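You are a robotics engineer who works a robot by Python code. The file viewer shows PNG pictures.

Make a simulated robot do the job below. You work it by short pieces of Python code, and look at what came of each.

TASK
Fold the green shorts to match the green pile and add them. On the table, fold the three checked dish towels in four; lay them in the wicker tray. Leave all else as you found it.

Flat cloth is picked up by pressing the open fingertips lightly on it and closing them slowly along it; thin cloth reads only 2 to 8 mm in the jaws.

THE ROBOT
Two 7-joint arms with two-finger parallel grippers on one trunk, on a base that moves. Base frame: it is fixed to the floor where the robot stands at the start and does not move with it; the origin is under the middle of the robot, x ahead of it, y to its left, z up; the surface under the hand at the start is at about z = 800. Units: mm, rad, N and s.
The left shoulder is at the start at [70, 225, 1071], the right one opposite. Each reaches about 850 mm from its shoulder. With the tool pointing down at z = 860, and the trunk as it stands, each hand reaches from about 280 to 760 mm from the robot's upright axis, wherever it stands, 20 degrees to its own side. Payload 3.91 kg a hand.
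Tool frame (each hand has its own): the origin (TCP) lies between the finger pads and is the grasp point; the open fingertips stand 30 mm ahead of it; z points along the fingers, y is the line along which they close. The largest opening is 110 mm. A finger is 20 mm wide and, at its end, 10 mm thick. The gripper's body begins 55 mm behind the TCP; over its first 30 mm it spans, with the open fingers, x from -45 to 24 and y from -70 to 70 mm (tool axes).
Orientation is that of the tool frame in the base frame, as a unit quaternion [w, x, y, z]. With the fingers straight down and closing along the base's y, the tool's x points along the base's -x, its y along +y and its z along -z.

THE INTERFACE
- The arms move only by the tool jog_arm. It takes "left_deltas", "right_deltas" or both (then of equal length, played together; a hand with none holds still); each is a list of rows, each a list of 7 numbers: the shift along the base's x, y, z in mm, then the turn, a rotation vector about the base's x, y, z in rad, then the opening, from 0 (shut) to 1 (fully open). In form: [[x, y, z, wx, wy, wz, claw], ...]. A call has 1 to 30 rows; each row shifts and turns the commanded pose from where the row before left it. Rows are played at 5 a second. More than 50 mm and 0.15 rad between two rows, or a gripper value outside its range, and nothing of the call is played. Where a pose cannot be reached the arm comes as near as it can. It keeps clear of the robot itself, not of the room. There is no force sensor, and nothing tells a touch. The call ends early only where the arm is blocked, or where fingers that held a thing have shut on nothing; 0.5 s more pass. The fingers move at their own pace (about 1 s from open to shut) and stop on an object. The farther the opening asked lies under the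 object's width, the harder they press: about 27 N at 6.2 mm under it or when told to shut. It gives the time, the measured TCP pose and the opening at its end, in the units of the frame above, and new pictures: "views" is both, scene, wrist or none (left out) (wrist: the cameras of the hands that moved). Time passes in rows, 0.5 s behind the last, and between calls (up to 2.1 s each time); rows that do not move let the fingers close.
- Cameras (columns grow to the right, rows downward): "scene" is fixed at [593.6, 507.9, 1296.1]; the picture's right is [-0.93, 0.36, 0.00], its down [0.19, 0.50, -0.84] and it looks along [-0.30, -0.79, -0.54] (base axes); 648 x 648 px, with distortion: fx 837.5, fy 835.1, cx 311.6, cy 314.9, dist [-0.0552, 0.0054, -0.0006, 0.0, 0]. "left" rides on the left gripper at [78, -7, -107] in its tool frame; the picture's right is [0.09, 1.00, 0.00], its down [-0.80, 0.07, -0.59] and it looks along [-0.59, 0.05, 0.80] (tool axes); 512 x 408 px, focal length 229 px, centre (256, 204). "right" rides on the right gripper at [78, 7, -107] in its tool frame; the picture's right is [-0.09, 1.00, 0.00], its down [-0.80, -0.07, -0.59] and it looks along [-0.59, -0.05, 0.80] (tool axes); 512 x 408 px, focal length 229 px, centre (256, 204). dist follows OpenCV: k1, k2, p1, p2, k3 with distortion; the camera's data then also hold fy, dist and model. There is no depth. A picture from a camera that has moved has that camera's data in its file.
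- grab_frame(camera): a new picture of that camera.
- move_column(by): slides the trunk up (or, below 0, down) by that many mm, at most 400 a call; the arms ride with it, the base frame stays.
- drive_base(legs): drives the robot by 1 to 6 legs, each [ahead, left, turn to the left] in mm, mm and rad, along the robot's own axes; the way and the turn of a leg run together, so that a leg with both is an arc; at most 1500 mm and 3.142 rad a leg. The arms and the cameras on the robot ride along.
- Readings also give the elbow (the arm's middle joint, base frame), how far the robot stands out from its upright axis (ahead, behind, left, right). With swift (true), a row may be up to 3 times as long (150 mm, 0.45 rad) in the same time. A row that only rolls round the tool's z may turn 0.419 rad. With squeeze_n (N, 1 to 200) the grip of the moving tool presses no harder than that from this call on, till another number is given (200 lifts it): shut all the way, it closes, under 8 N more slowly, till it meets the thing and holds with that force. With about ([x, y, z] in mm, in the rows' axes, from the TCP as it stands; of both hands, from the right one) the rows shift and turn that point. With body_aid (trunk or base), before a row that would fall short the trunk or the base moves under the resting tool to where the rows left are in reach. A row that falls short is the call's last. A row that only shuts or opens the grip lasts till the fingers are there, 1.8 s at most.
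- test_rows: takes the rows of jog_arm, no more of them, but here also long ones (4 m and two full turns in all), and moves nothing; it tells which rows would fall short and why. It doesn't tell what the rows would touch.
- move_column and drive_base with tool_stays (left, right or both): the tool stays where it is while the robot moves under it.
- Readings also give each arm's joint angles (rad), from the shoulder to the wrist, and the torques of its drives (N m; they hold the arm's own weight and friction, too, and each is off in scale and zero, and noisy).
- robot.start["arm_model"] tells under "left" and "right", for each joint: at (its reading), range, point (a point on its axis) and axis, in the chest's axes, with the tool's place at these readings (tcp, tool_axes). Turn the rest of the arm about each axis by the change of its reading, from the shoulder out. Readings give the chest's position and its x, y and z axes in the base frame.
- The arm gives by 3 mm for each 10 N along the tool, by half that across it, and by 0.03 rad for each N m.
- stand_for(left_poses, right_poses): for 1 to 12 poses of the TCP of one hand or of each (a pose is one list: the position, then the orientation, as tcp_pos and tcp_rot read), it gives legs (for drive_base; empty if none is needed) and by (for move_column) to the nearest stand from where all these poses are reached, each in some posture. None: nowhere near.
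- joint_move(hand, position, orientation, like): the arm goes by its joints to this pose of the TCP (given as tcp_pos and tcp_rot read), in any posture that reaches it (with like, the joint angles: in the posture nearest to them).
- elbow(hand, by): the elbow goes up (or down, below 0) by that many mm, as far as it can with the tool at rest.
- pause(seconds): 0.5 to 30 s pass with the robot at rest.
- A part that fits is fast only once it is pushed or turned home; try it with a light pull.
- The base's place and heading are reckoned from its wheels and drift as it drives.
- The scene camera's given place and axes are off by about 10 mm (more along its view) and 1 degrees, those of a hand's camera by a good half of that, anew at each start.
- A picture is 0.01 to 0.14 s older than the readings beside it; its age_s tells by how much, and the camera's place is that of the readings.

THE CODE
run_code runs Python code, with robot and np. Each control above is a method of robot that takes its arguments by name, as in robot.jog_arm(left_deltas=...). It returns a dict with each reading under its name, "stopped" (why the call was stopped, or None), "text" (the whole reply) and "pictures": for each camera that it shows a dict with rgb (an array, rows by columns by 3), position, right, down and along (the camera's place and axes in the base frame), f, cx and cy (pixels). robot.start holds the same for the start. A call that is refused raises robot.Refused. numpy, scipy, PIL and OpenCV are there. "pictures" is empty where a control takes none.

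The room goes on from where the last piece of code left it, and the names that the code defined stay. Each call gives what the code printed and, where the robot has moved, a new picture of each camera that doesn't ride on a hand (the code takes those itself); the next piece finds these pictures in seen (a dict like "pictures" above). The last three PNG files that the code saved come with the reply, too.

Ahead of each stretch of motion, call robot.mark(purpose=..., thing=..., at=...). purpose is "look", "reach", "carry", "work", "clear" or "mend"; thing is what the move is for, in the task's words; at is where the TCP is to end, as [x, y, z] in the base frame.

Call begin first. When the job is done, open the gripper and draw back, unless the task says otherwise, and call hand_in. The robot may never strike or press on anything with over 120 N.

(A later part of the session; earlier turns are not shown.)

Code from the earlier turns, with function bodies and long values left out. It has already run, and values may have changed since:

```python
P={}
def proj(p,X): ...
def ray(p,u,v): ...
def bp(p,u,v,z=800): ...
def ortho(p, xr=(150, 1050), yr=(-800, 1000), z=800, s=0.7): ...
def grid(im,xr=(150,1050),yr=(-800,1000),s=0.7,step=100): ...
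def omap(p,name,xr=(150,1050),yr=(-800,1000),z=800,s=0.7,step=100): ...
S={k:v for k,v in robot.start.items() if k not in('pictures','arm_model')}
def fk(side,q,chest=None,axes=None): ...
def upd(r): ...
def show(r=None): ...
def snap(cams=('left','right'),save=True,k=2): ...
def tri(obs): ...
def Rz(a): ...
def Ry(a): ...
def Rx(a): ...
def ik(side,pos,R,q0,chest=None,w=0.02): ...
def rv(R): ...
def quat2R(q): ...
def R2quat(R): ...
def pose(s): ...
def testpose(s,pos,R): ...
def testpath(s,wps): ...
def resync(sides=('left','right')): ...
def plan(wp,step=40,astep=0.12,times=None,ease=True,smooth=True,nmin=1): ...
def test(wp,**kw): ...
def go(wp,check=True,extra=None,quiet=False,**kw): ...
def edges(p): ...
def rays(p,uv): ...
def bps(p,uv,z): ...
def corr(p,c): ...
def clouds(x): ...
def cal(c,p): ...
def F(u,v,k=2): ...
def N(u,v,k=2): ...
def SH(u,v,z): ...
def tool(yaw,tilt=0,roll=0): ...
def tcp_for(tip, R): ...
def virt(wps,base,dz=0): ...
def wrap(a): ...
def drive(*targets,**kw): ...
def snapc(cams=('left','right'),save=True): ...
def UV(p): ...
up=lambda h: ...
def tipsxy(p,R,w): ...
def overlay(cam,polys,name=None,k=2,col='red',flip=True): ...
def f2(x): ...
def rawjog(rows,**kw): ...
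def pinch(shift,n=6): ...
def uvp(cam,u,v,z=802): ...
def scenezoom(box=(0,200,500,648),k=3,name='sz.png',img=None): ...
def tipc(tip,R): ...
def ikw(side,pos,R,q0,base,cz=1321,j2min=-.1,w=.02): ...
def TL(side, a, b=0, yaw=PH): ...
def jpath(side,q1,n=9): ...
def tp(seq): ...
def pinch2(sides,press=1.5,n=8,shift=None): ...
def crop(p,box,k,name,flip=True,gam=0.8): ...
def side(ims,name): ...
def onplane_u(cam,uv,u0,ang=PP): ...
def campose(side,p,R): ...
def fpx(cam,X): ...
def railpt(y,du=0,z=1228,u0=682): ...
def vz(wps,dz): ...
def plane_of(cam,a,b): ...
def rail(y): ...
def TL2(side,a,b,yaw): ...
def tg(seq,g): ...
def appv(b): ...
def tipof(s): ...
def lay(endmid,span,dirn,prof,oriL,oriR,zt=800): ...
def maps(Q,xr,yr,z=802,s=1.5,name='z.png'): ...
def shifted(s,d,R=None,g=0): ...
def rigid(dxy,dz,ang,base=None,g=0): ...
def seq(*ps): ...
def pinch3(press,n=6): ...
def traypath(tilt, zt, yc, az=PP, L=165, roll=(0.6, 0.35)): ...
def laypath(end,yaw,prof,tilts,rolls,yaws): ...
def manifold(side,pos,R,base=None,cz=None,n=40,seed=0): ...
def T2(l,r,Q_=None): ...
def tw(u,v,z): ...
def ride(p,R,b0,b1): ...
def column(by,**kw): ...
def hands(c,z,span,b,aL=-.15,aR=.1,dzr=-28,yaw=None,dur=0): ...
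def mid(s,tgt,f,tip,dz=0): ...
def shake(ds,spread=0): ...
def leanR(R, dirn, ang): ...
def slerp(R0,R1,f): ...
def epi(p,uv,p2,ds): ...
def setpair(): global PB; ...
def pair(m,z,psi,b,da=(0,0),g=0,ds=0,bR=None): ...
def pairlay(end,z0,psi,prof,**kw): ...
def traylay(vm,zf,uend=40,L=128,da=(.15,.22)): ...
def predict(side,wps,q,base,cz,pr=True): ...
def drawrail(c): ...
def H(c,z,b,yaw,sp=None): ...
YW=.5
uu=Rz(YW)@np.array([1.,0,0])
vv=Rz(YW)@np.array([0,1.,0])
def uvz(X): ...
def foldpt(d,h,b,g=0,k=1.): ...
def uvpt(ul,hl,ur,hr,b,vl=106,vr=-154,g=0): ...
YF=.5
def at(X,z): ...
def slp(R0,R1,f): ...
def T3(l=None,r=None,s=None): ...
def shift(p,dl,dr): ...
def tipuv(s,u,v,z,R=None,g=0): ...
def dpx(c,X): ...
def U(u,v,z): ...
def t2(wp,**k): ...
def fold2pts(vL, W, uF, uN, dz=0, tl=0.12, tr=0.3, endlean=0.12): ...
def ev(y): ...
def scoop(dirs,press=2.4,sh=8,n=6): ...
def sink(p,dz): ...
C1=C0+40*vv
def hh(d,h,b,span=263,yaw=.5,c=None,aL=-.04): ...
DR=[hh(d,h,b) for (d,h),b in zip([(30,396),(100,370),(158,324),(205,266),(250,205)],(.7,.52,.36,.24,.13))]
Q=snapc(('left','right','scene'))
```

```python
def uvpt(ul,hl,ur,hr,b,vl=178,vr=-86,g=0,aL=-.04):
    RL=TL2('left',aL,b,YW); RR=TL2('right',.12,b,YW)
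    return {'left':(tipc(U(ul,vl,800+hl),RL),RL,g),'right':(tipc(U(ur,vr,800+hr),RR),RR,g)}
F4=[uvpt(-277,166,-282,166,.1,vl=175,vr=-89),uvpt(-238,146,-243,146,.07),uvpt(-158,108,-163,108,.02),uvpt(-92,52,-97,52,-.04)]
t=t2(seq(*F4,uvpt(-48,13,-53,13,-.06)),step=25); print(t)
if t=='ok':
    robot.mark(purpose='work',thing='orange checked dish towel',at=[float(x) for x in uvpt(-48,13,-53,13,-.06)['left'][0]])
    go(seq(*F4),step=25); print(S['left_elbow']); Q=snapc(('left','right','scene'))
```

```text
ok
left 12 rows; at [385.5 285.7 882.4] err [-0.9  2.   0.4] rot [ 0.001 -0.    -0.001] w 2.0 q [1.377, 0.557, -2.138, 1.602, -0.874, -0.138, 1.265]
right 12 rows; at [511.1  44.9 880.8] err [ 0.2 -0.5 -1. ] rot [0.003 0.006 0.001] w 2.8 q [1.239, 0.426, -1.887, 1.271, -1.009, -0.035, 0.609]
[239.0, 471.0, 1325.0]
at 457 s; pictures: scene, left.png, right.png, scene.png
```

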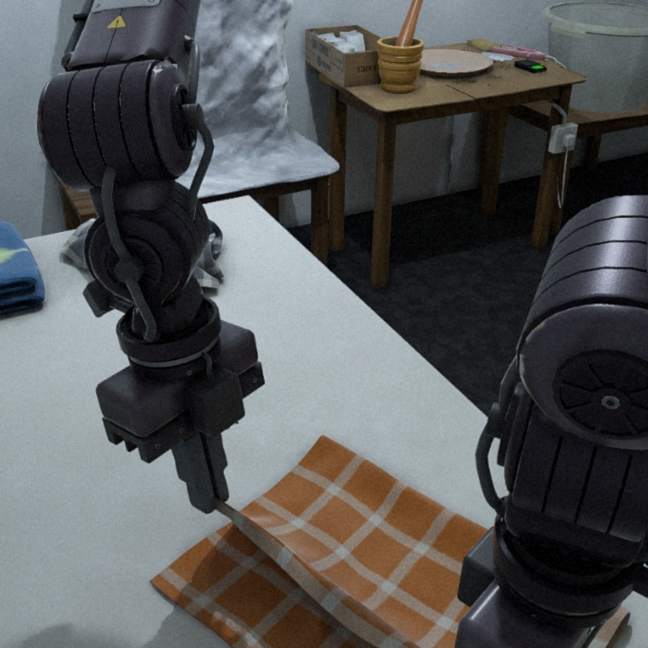

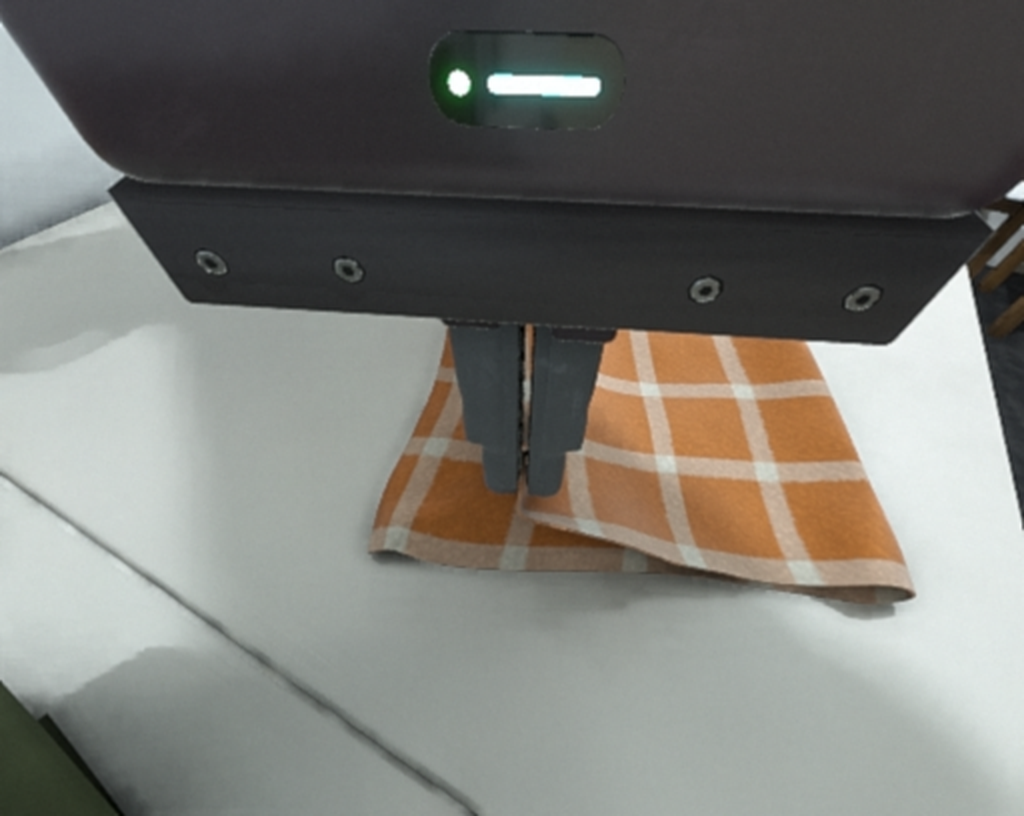

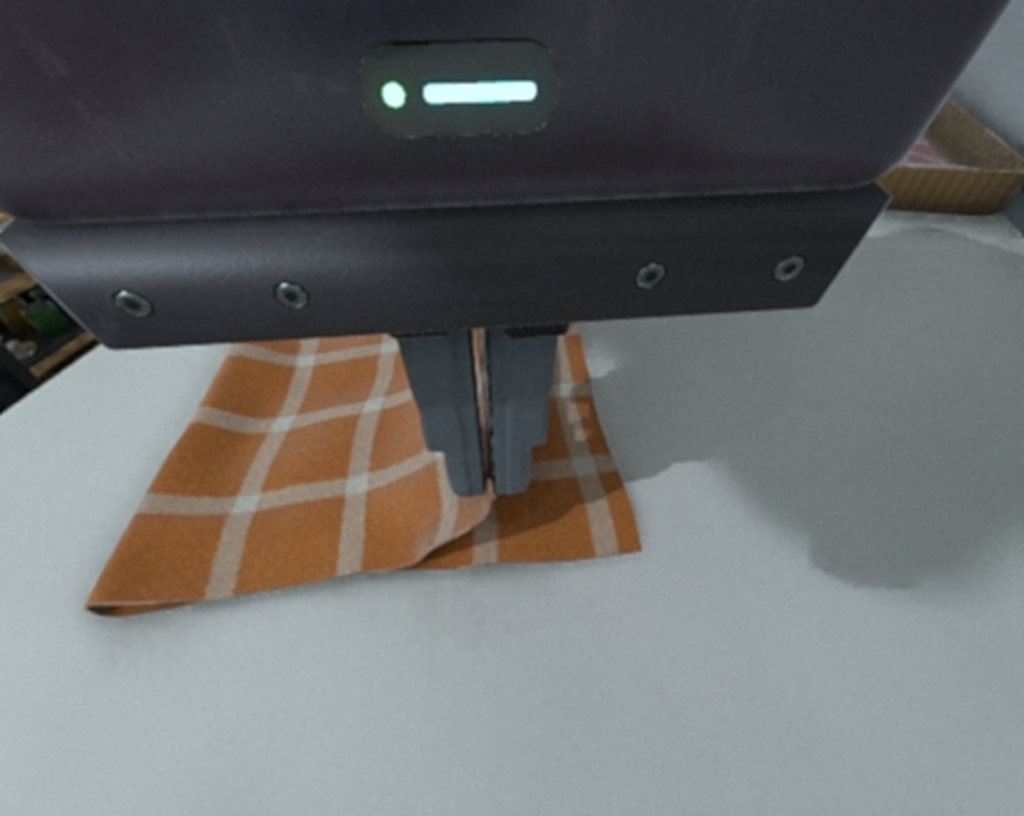

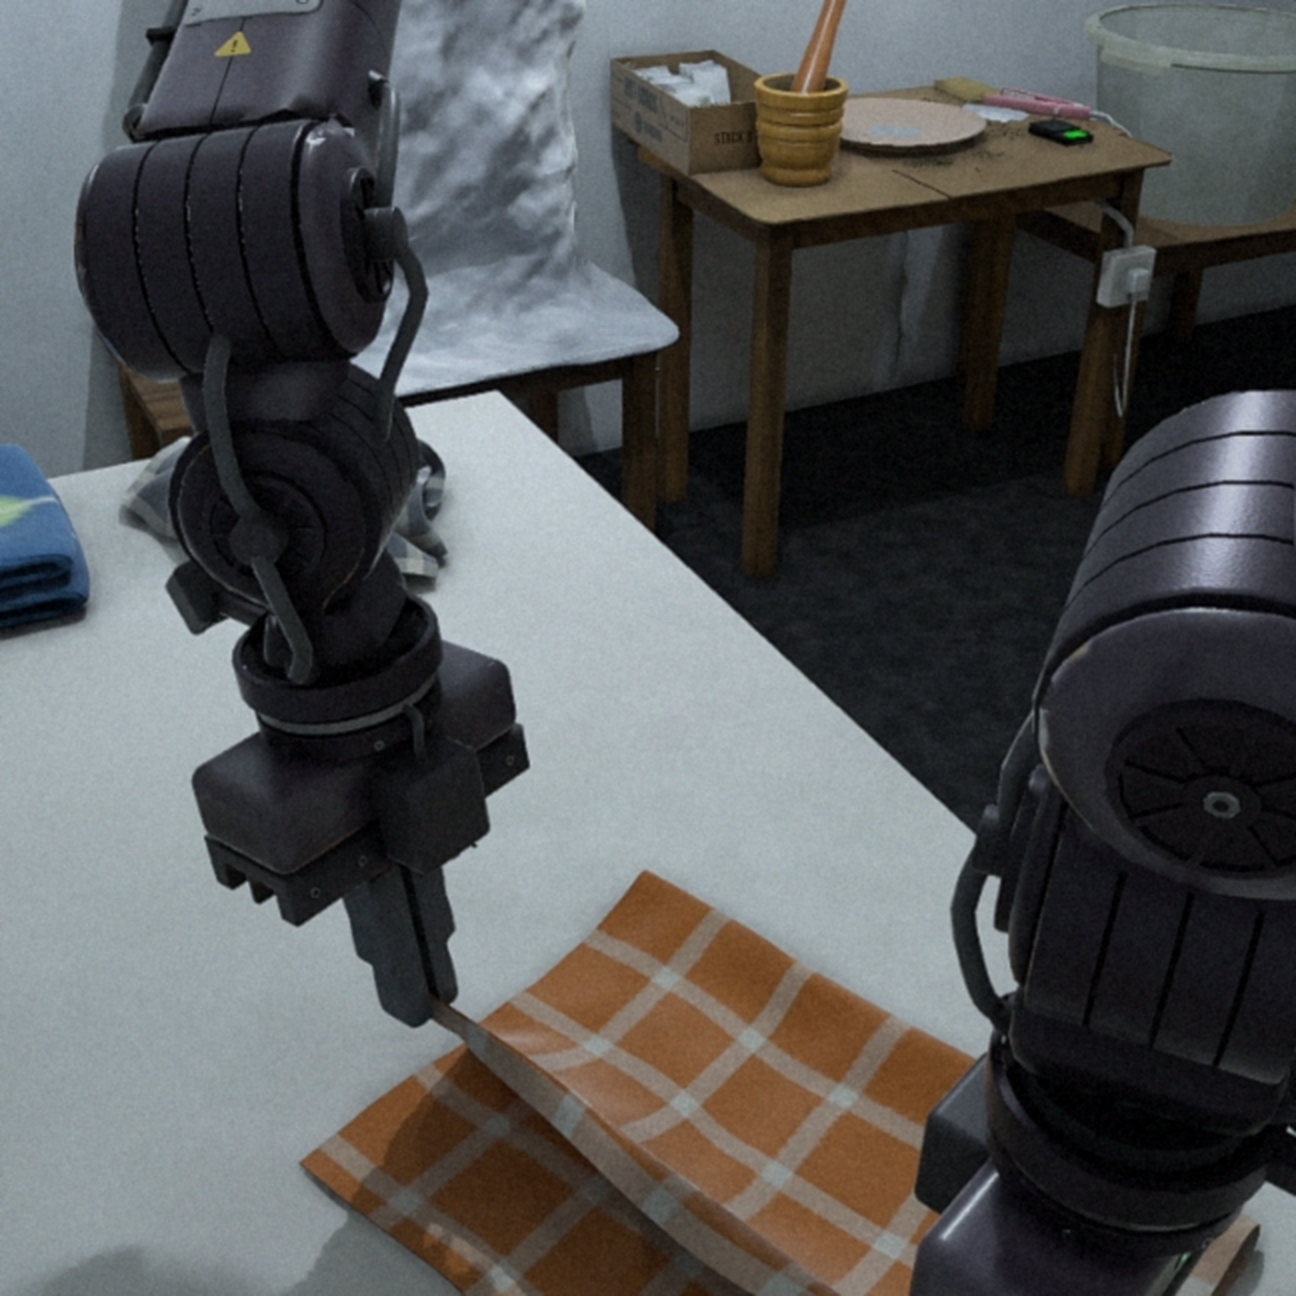

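```python
for n,px,z in [('L corner',(368,552),804),('L spine',(915,596),810),('L s4 c0',(806,573),808),('L s4 c1',(766,470),806),('L s4 c2',(742,391),806),('L low s8',(515,558),802),('L low s7',(634,560),802)]:
    print(n,uvz(bp(Q['left'],*F(*px),z=z)))
for n,px,z in [('R corner',(641,549),802),('R spine',(86,608),808),('R s4 edge',(220,596),807),('R s4 c5',(246,504),806),('R s3 c5',(357,485),806),('R low s8',(486,562),802)]:
    print(n,uvz(bp(Q['right'],*F(*px),z=z)))
```

```text
L corner [-33. 198. 804.]
L spine [-244.  194.  810.]
L s4 c0 [-206.  188.  808.]
L s4 c1 [-203.  140.  806.]
L s4 c2 [-203.   92.  806.]
L low s8 [-92. 193. 802.]
L low s7 [-140.  188.  802.]
R corner [-39. -99. 802.]
R spine [-251. -100.  808.]
R s4 edge [-202. -101.  807.]
R s4 c5 [-205.  -59.  806.]
R s3 c5 [-157.  -56.  806.]
R low s8 [-101.  -97.  802.]
at 457 s; pictures: none, as the robot has not moved
```

```python
E1=uvpt(-43,13,-50,13,-.06,vl=179,vr=-86); E2=uvpt(-43,13,-50,13,-.06,vl=179,vr=-86,g=.3); E3=uvpt(-35,55,-42,55,-.04,vl=179,vr=-86,g=.32)
RFc=tool(YF-np.pi,-.1); RNc=tool(YF,.3)
E4={'left':tipuv('left',-36,184,905,R=slp(E3['left'][1],RFc,.45),g=.32),'right':tipuv('right',-170,0,920,R=slp(E3['right'][1],RNc,.5),g=.32)}
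E5={'left':tipuv('left',-42,184,935,R=RFc,g=.32),'right':tipuv('right',-218,183,935,R=RNc,g=.32)}
WP=seq(E1,E2,E3,E4,E5); TM=[3,2.5,2,6.5,7]
print(t2(WP,times=TM,ease=False))
rows,poses=plan(WP,times=TM,ease=False); print([round(float(np.linalg.norm(a[0]-b[0]))) for a,b in zip(poses['left'],poses['right'])])
for s in ('left','right'): predict(s,WP[s],S[s+'_joint angles'],S['robot x, y, heading'],S['chest position'][2])
```

```text
21 rows: right hand would fall short: row 21 (row 21: joint 5, 7 at its end (1 is at the shoulder); short by 20.0 mm and 0.07 rad; another posture of the arm reaches the last pose; with body_aid the robot looks for a place from wh
[269, 270, 270, 270, 270, 270, 270, 269, 262, 253, 243, 237, 234, 234, 231, 224, 214, 203, 193, 186, 182]
left [429. 308. 843.] [ 1.29  0.41 -2.16  1.24 -0.82  0.04  1.13] 0.0 [ 258.  436. 1299.]
left [429. 308. 843.] [ 1.29  0.41 -2.16  1.24 -0.82  0.04  1.13] 0.0 [ 258.  436. 1299.]
left [436. 312. 885.] [ 1.39  0.47 -2.14  1.36 -0.88  0.02  1.16] 0.0 [ 254.  452. 1326.]
left [432. 314. 935.] [ 1.59  0.47 -2.28  1.55 -0.88  0.02  0.62] 0.0 [ 260.  453. 1381.]
left [424. 310. 965.] [ 1.78  0.43 -2.44  1.73 -0.76 -0.02 -0.08] 0.0 [ 263.  444. 1431.]
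right [553.  68. 843.] [ 1.18  0.14 -1.98  0.75 -0.97  0.18  0.47] 0.0 [ 414. -123. 1265.]
right [553.  68. 843.] [ 1.18  0.14 -1.98  0.75 -0.97  0.18  0.47] 0.0 [ 414. -122. 1265.]
right [559.  72. 885.] [ 1.26  0.22 -1.94  0.92 -1.02  0.14  0.52] 0.0 [ 426. -144. 1290.]
right [401.  83. 949.] [ 1.19  0.56 -1.76  1.85 -1.06 -0.46  1.71] 0.0 [ 416. -243. 1286.]
right [265. 222. 964.] [ 0.19  0.03 -1.1   1.76 -0.77 -1.64  1.63] 0.0 [ 204. -145. 1093.]
at 457 s; pictures: scene
```

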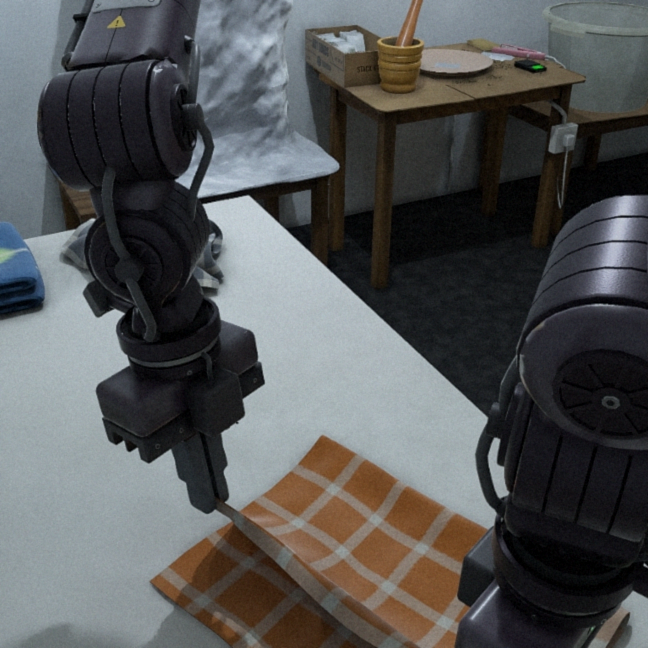

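```python
def foldRL(v0,v1,uF,uN,dz,tl=.15,tr=.25,lnR=.2,lnL=0,trE=.2):
    out=[]
    for f,h,k in [(0,2,0),(.14,45,.1),(.32,95,.3),(.5,122,.5),(.68,92,.8),(.86,48,1),(1,14,1)]:
        Rl=leanR(tool(YF-np.pi,-tl*(1-.5*k)),vv,lnL*k+1e-9); Rr=leanR(tool(YF,tr+(trE-tr)*k),vv,lnR*k+1e-9)
        v=v0+f*(v1-v0)
        out.append({'left':tipuv('left',uF,v,800+h+dz,R=Rl),'right':tipuv('right',uN,v,800+h+dz,R=Rr)})
    return out
for dz in (60,100,140):
  for tl in (.1,.2):
    Rl=tool(YF-np.pi,-tl); Rr=tool(YF,.25)
    E4={'left':tipuv('left',-42,80,915,R=slp(E3['left'][1],Rl,.5),g=.32),'right':tipuv('right',-170,-105,915,R=slp(E3['right'][1],Rr,.6),g=.32)}
    E5={'left':tipuv('left',-50,-88,835+dz,R=Rl,g=.32),'right':tipuv('right',-225,-88,835+dz,R=Rr,g=.32)}
    print(dz,tl,t2(seq(E1,E3,E4,E5,*foldRL(-88,178,-50,-225,dz,tl=tl)),step=45,astep=.14))
```

```text
60 0.1 26 rows: left hand would fall short: row 20, 21, 22 (row 20: the arm would meet the robot's body; short by 33.0 mm and 0.0 rad; another posture of the arm reaches the last pose; with body_aid the robot looks for a place from which
60 0.2 ok
100 0.1 ok
100 0.2 ok
140 0.1 26 rows: right hand would fall short: row 21, 22 (row 21: joint 5, 7 at its end (1 is at the shoulder); short by 39.0 mm and 0.017 rad; another posture of the arm reaches the last pose; with body_aid the robot looks for a place fr
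140 0.2 26 rows: right hand would fall short: row 21, 22 (row 21: joint 5, 7 at its end (1 is at the shoulder); short by 34.0 mm and 0.017 rad; another posture of the arm reaches the last pose; with body_aid the robot looks for a place fr
at 457 s; pictures: scene
```

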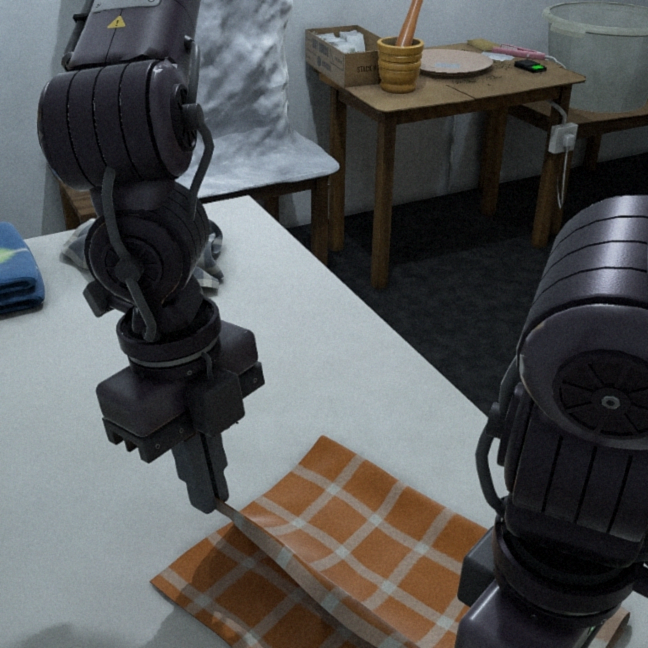

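```python
RFc=tool(YF-np.pi,-.12); RNc=tool(YF,.25)
E4={'left':tipuv('left',-42,90,912,R=slp(E3['left'][1],RFc,.5),g=.32),'right':tipuv('right',-165,-100,912,R=slp(E3['right'][1],RNc,.6),g=.32)}
E5={'left':tipuv('left',-50,-80,935,R=RFc,g=.32),'right':tipuv('right',-225,-88,935,R=RNc,g=.32)}
WP=seq(E1,E2,E3,E4,E5); TM=[3,2.5,2,7,6.5]
t=t2(WP,times=TM,ease=False); print(t)
rows,poses=plan(WP,times=TM,ease=False); print([round(float(np.linalg.norm(a[0]-b[0]))) for a,b in zip(poses['left'],poses['right'])])
if t=='ok':
    go(seq(E1),times=[3],ease=False,quiet=True)
    Q=snapc(('left','right'))
```

```text
ok
[269, 270, 270, 270, 270, 270, 270, 269, 265, 260, 254, 248, 243, 235, 225, 214, 203, 192, 184, 179, 179]
at 459 s; pictures: scene, left.png, right.png
```

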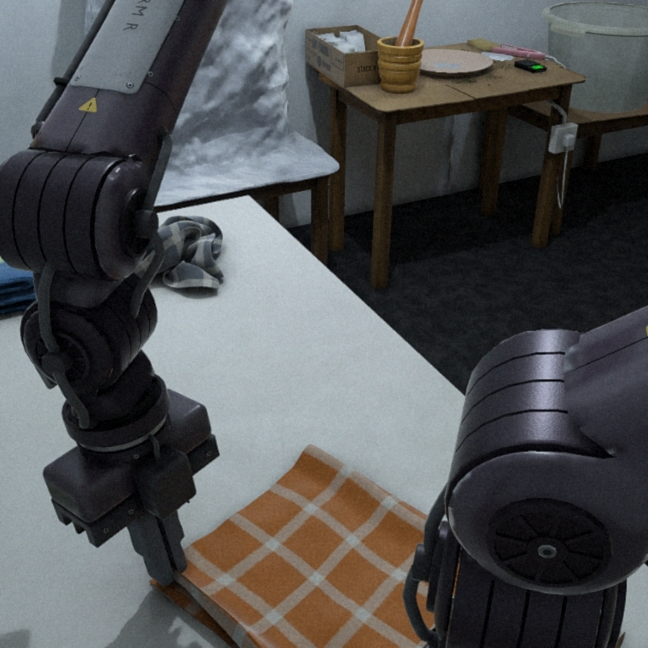

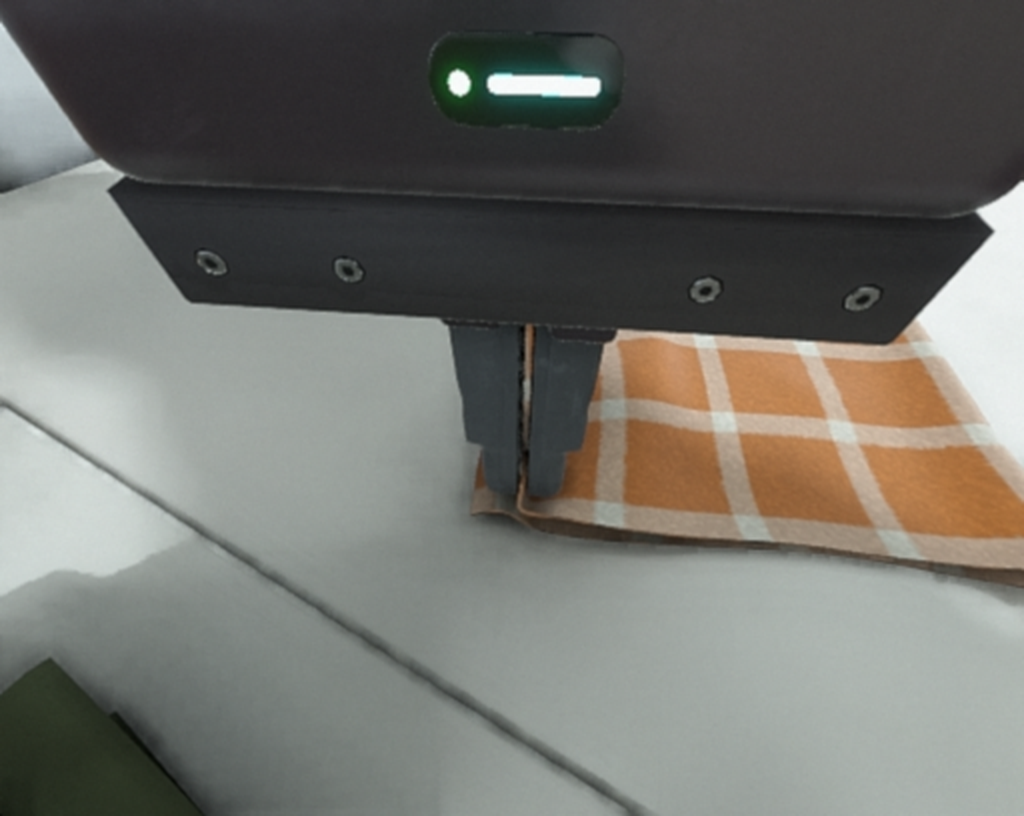

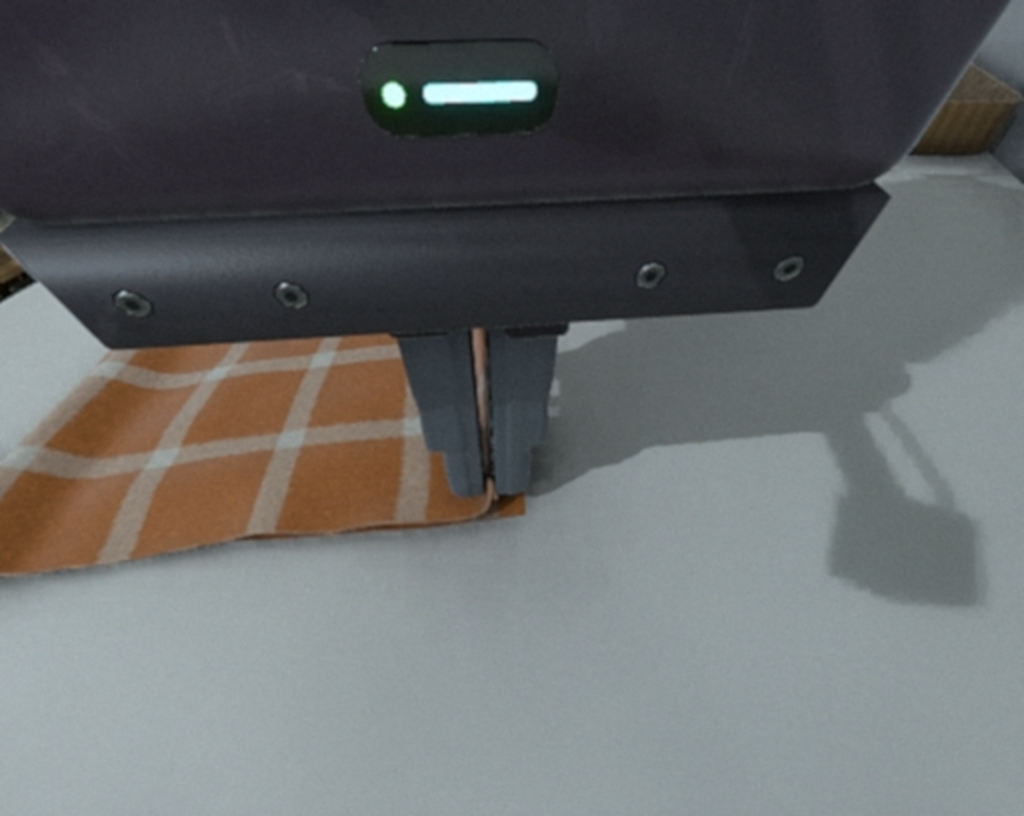

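```python
robot.mark(purpose='reach',thing='orange checked dish towel',at=[float(x) for x in E5['left'][0]-up(133)])
go(seq(E2,E3,E4,E5),times=TM[1:],ease=False)
Q=snapc(('left','right','scene'))
```

```text
left 18 rows; at [542.3  75.7 965.1] err [-1.   1.6  0.3] rot [-0.002 -0.     0.002] w 34.0 q [1.494, -0.269, -2.129, 0.939, -1.073, 0.12, -0.037]
right 18 rows; at [390.1 -20.5 963.3] err [-0.1 -1.8 -0.8] rot [0.012 0.001 0.003] w 33.8 q [1.037, 0.906, -1.648, 2.161, -1.108, -0.745, 2.398]
at 464 s; pictures: scene, left.png, right.png, scene.png
```

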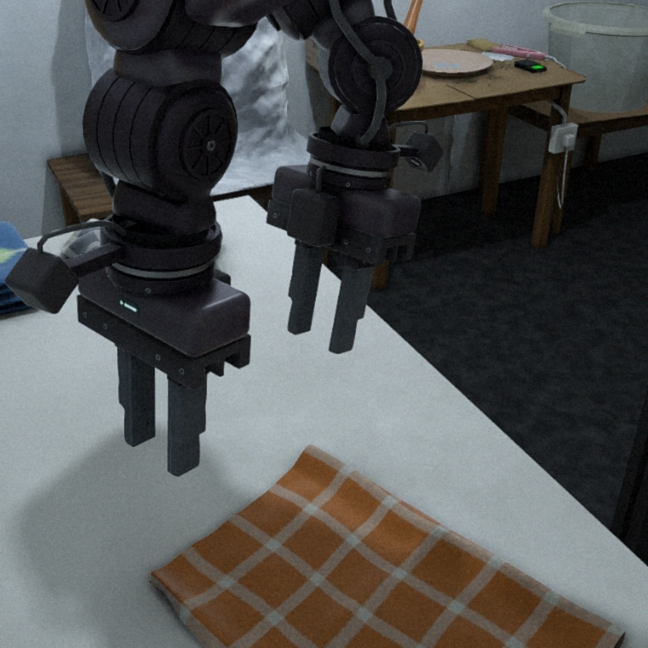

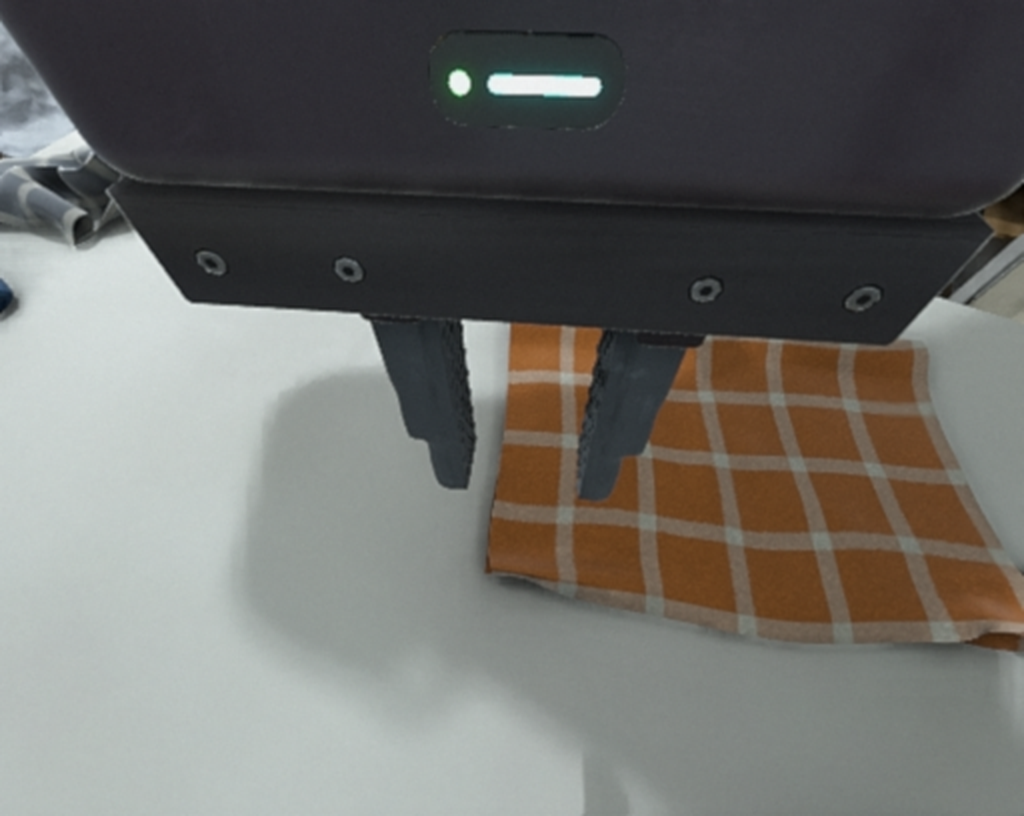

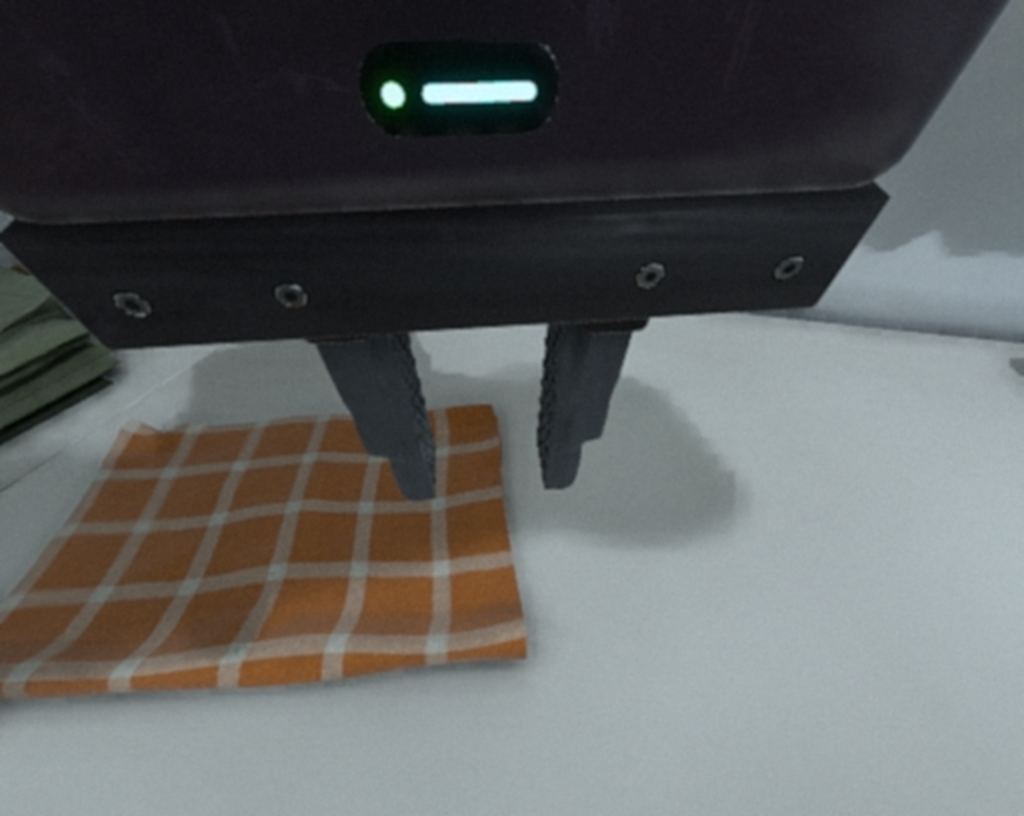

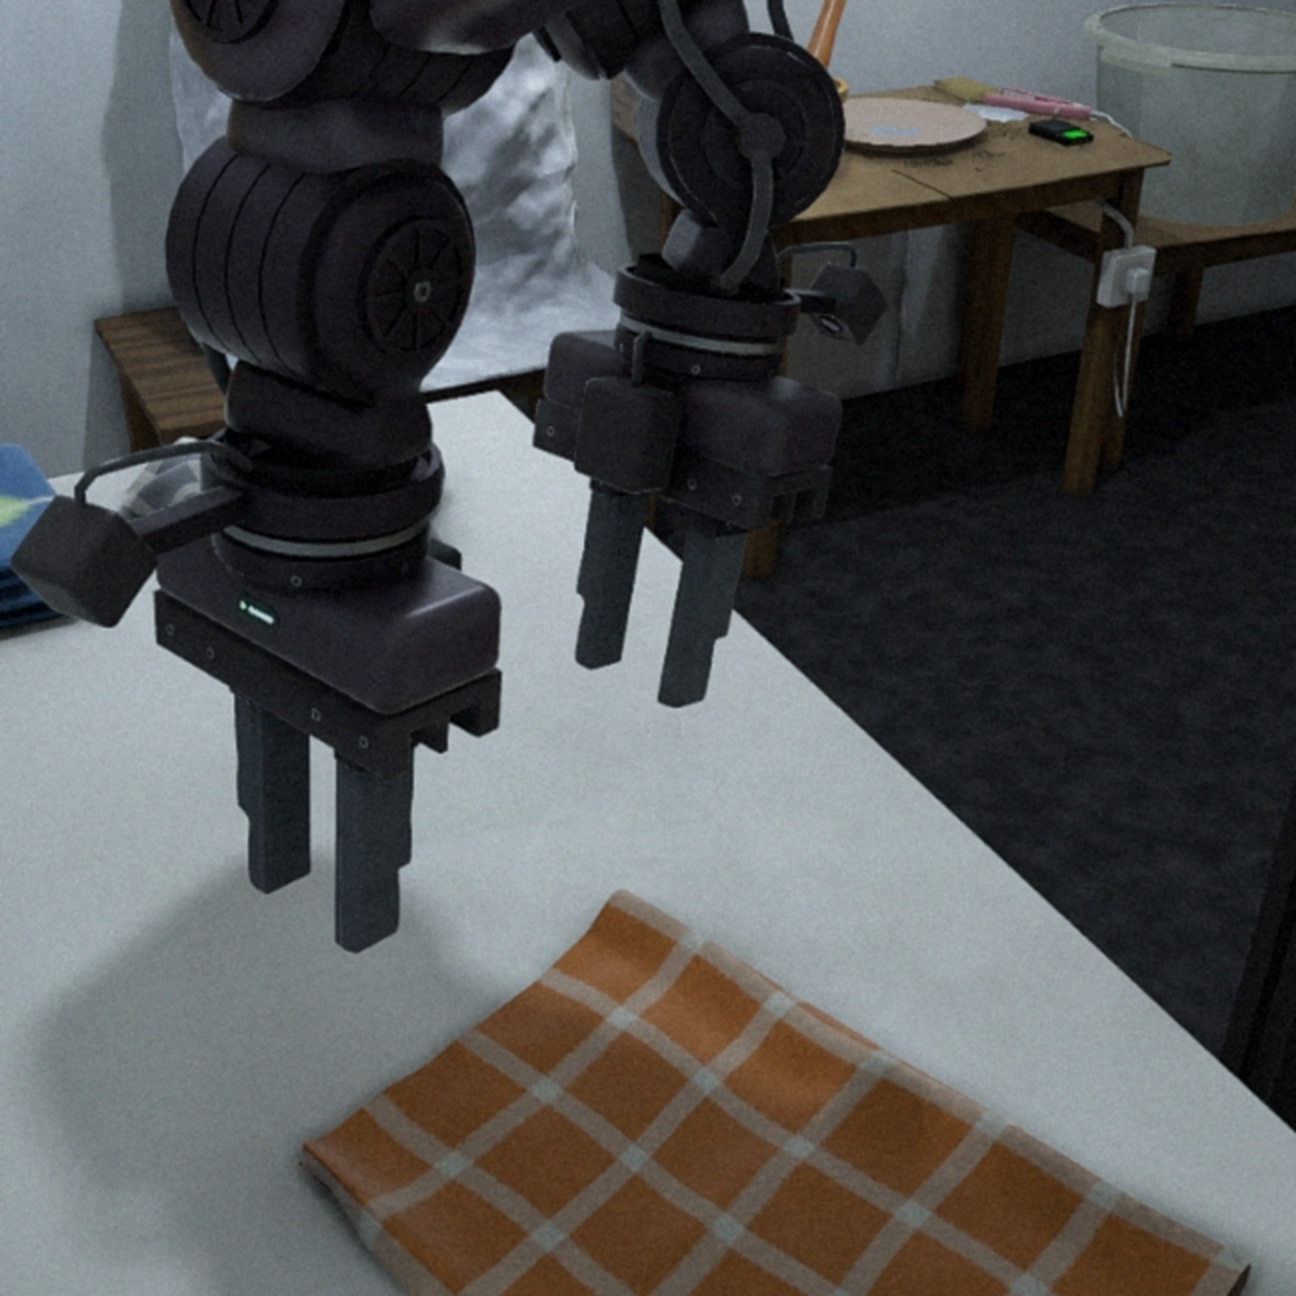

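```python
for n,px,z in [('hem R corner',(486,572),802),('R edge s2',(493,510),803),('R edge s3',(503,436),803),('hem c5',(567,597),803),('hem L',(1018,648),803)]: print(n,uvz(bp(Q['left'],*F(*px),z=z)))
for n,px,z in [('spine R',(527,658),808),('spine R',(527,658),802),('R edge s4',(512,558),803),('R edge s3',(501,492),803),('hem R',(492,405),806),('hem L',(124,425),804)]: print(n,uvz(bp(Q['right'],*F(*px),z=z)))
print(uvz(T2((486,572),(492,405))[0]),uvz(T3(r=(527,658),s=(622,890))[0]), uvz(T3(l=(922,342),s=(1250,1268))[0]))
crop(P['left'],(460,480,620,620),6,'a.png',gam=.6); scenezoom((135,530,215,640),9,'b.png',img=P['scene'])
```

```text
hem R corner [-37. -98. 802.]
R edge s2 [-74. -98. 803.]
R edge s3 [-125.  -98.  803.]
hem c5 [-28. -51. 803.]
hem L [-26. 185. 803.]
spine R [-236. -100.  808.]
spine R [-234. -101.  802.]
R edge s4 [-176.  -98.  803.]
R edge s3 [-124.  -95.  803.]
hem R [-31. -95. 806.]
hem L [-16. 213. 804.]
[-36. -96. 810.] [-235. -104.  811.] [-221.  193.  814.]
at 464 s; pictures: a.png, b.png
```

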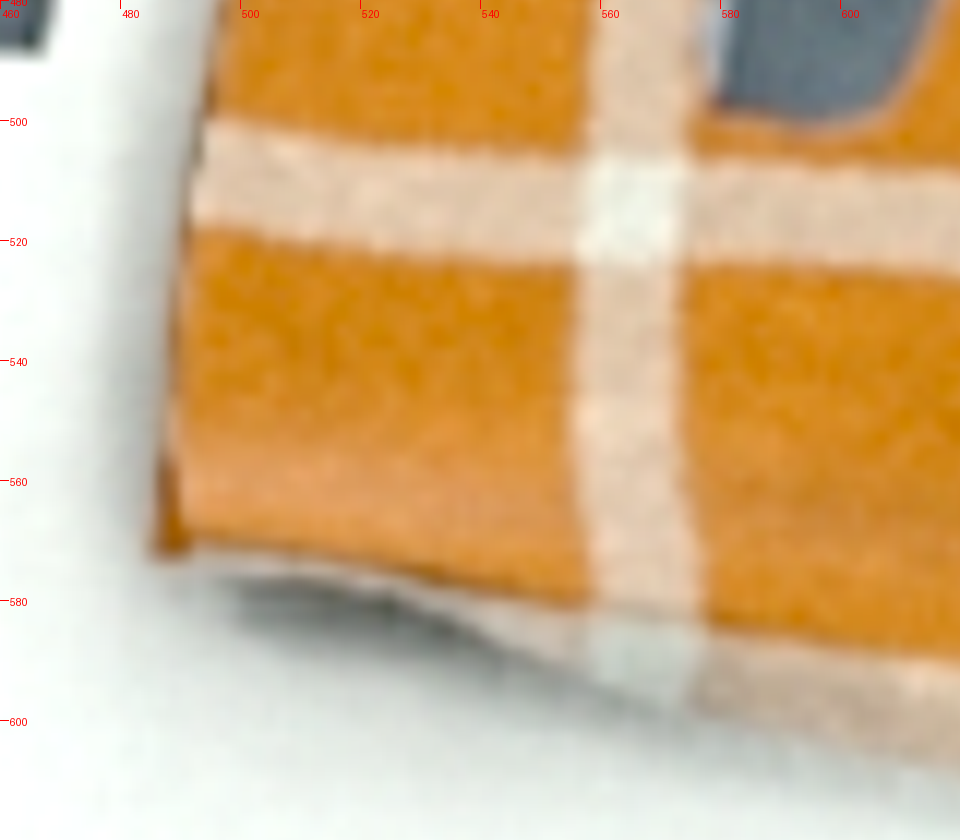

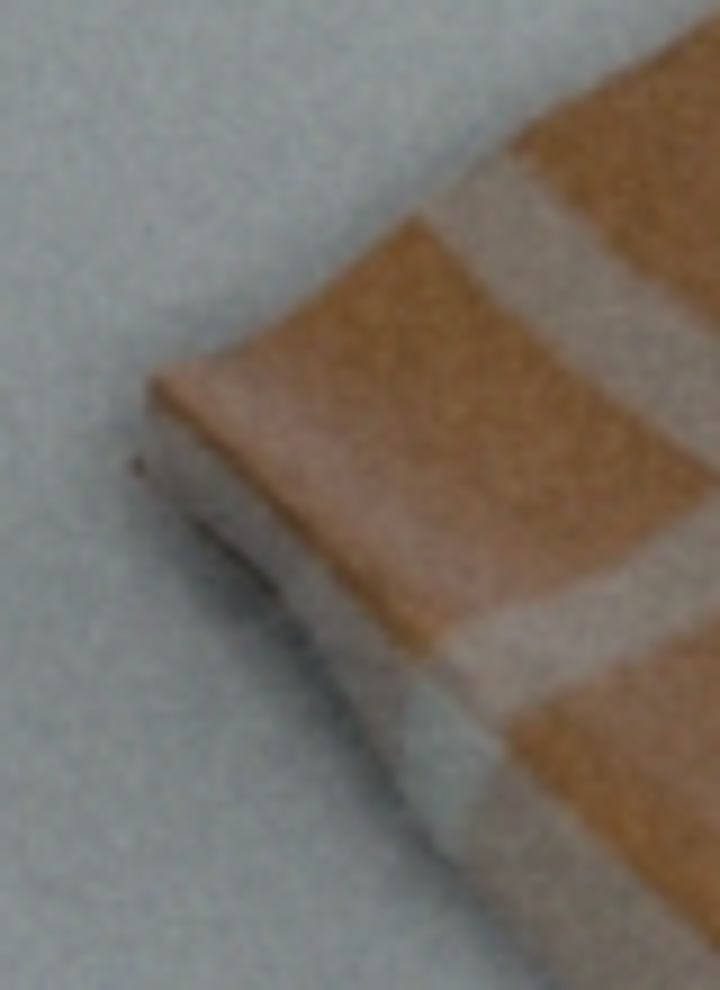

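```python
RFs=leanR(tool(YF-np.pi,-.14),vv,.05); RNs=leanR(tool(YF,.22),vv,.05)
gF=tcp_for(U(-66,-85,801.6),RFs); gN=tcp_for(U(-225,-86.5,801.6),RNs); print(gF,gN)
WP={'left':[(gF+up(8),RFs,.32),(gF,RFs,.32)],'right':[(gN+up(8),RNs,.32),(gN,RNs,.32)]}
print(t2({s:[(p+up(100),R,g) for p,R,g in WP[s]] for s in WP},times=[2.5,1.5],ease=False))
robot.mark(purpose='reach',thing='orange checked dish towel',at=[float(x) for x in gF])
column(-100)
go(WP,times=[2.5,1.5],ease=False)
Q=snapc(('left','right'))
```

```text
[540.592  65.14  832.663] [399.587 -13.622 833.02 ]
ok
chest [24.3, 29.3, 1285.5] stopped None [('left', array([-1.7,  1.6,  0.9])), ('right', array([-0.6, -2.1,  0.1]))]
left 4 rows; at [539.7  67.5 833.5] err [-0.9  2.4  0.8] rot [-0.001  0.001  0.002] w 34.0 q [0.831, -0.258, -0.848, 0.703, -1.152, -1.229, -0.983]
right 4 rows; at [399.1 -15.1 832.9] err [-0.5 -1.5 -0.1] rot [ 0.006 -0.009  0.002] w 33.8 q [0.995, 0.895, -1.665, 2.053, -0.974, -0.689, 2.26]
at 469 s; pictures: scene, left.png, right.png
```

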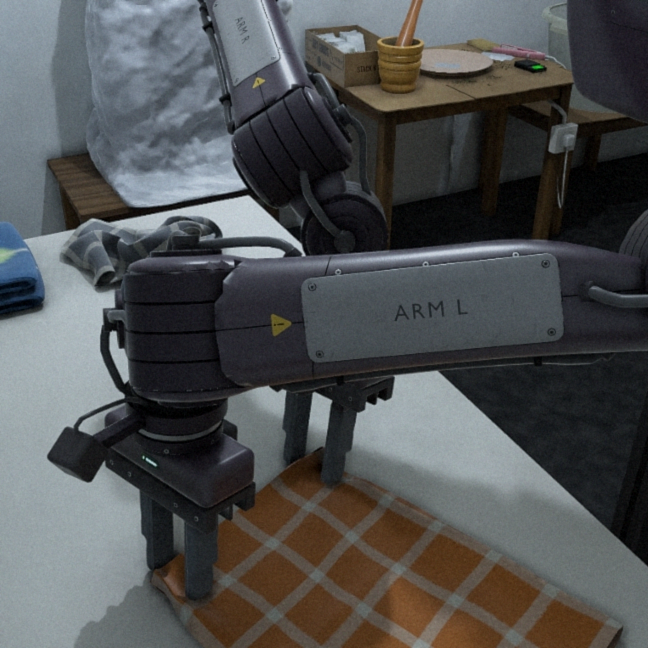

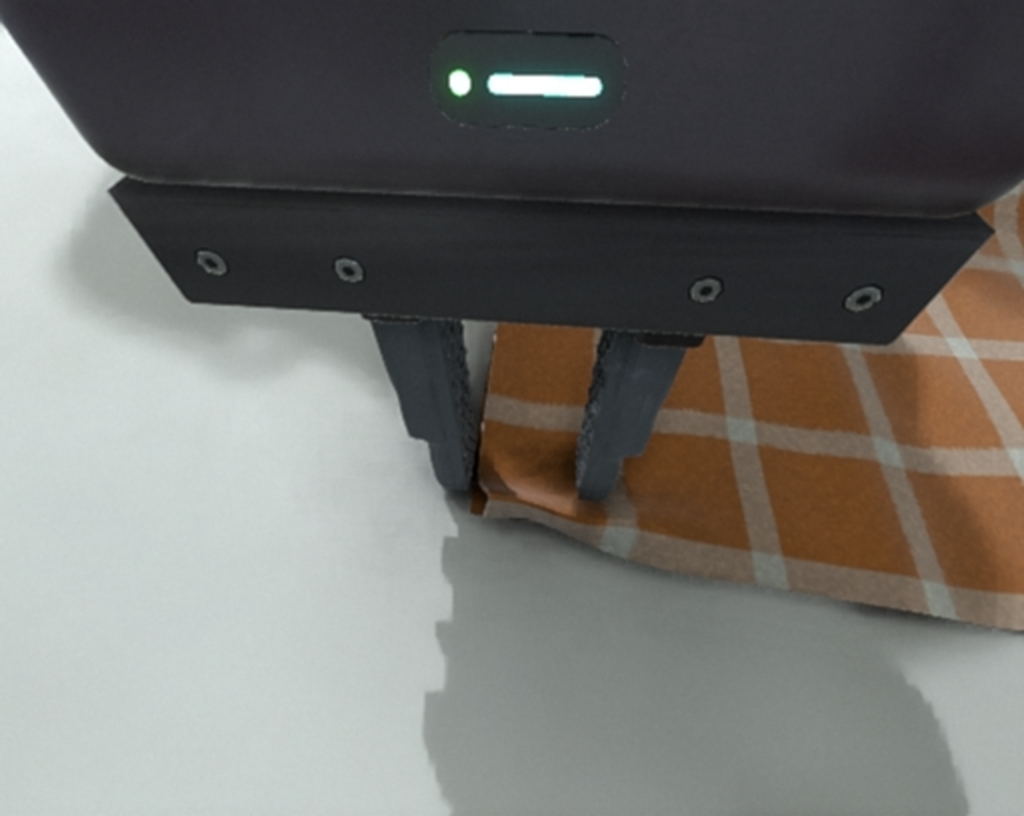

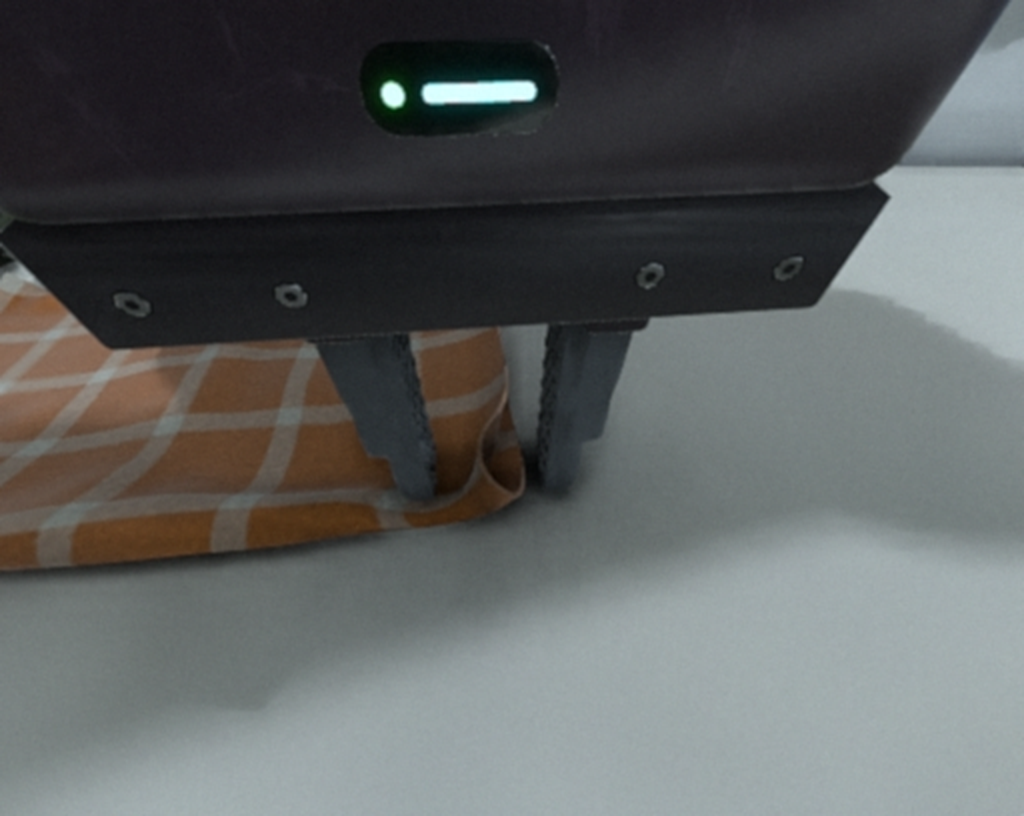

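```python
print(S['left_elbow'],S['right_elbow'])
crop(P['left'],(420,380,620,560),6,'a.png',gam=.5); crop(P['right'],(400,380,600,560),6,'b.png',gam=.5)
tp_=pose('left'); print(uvz(tipof('left')), uvz(bp(Q['left'],*F(471,512),z=801)), uvz(bp(Q['left'],*F(484,410),z=802)))
```

```text
[265.0, 234.0, 1102.0] [366.0, -340.0, 1173.0]
[-56. -85. 803.] [-39. -97. 801.] [-76. -98. 802.]
at 469 s; pictures: a.png, b.png
```

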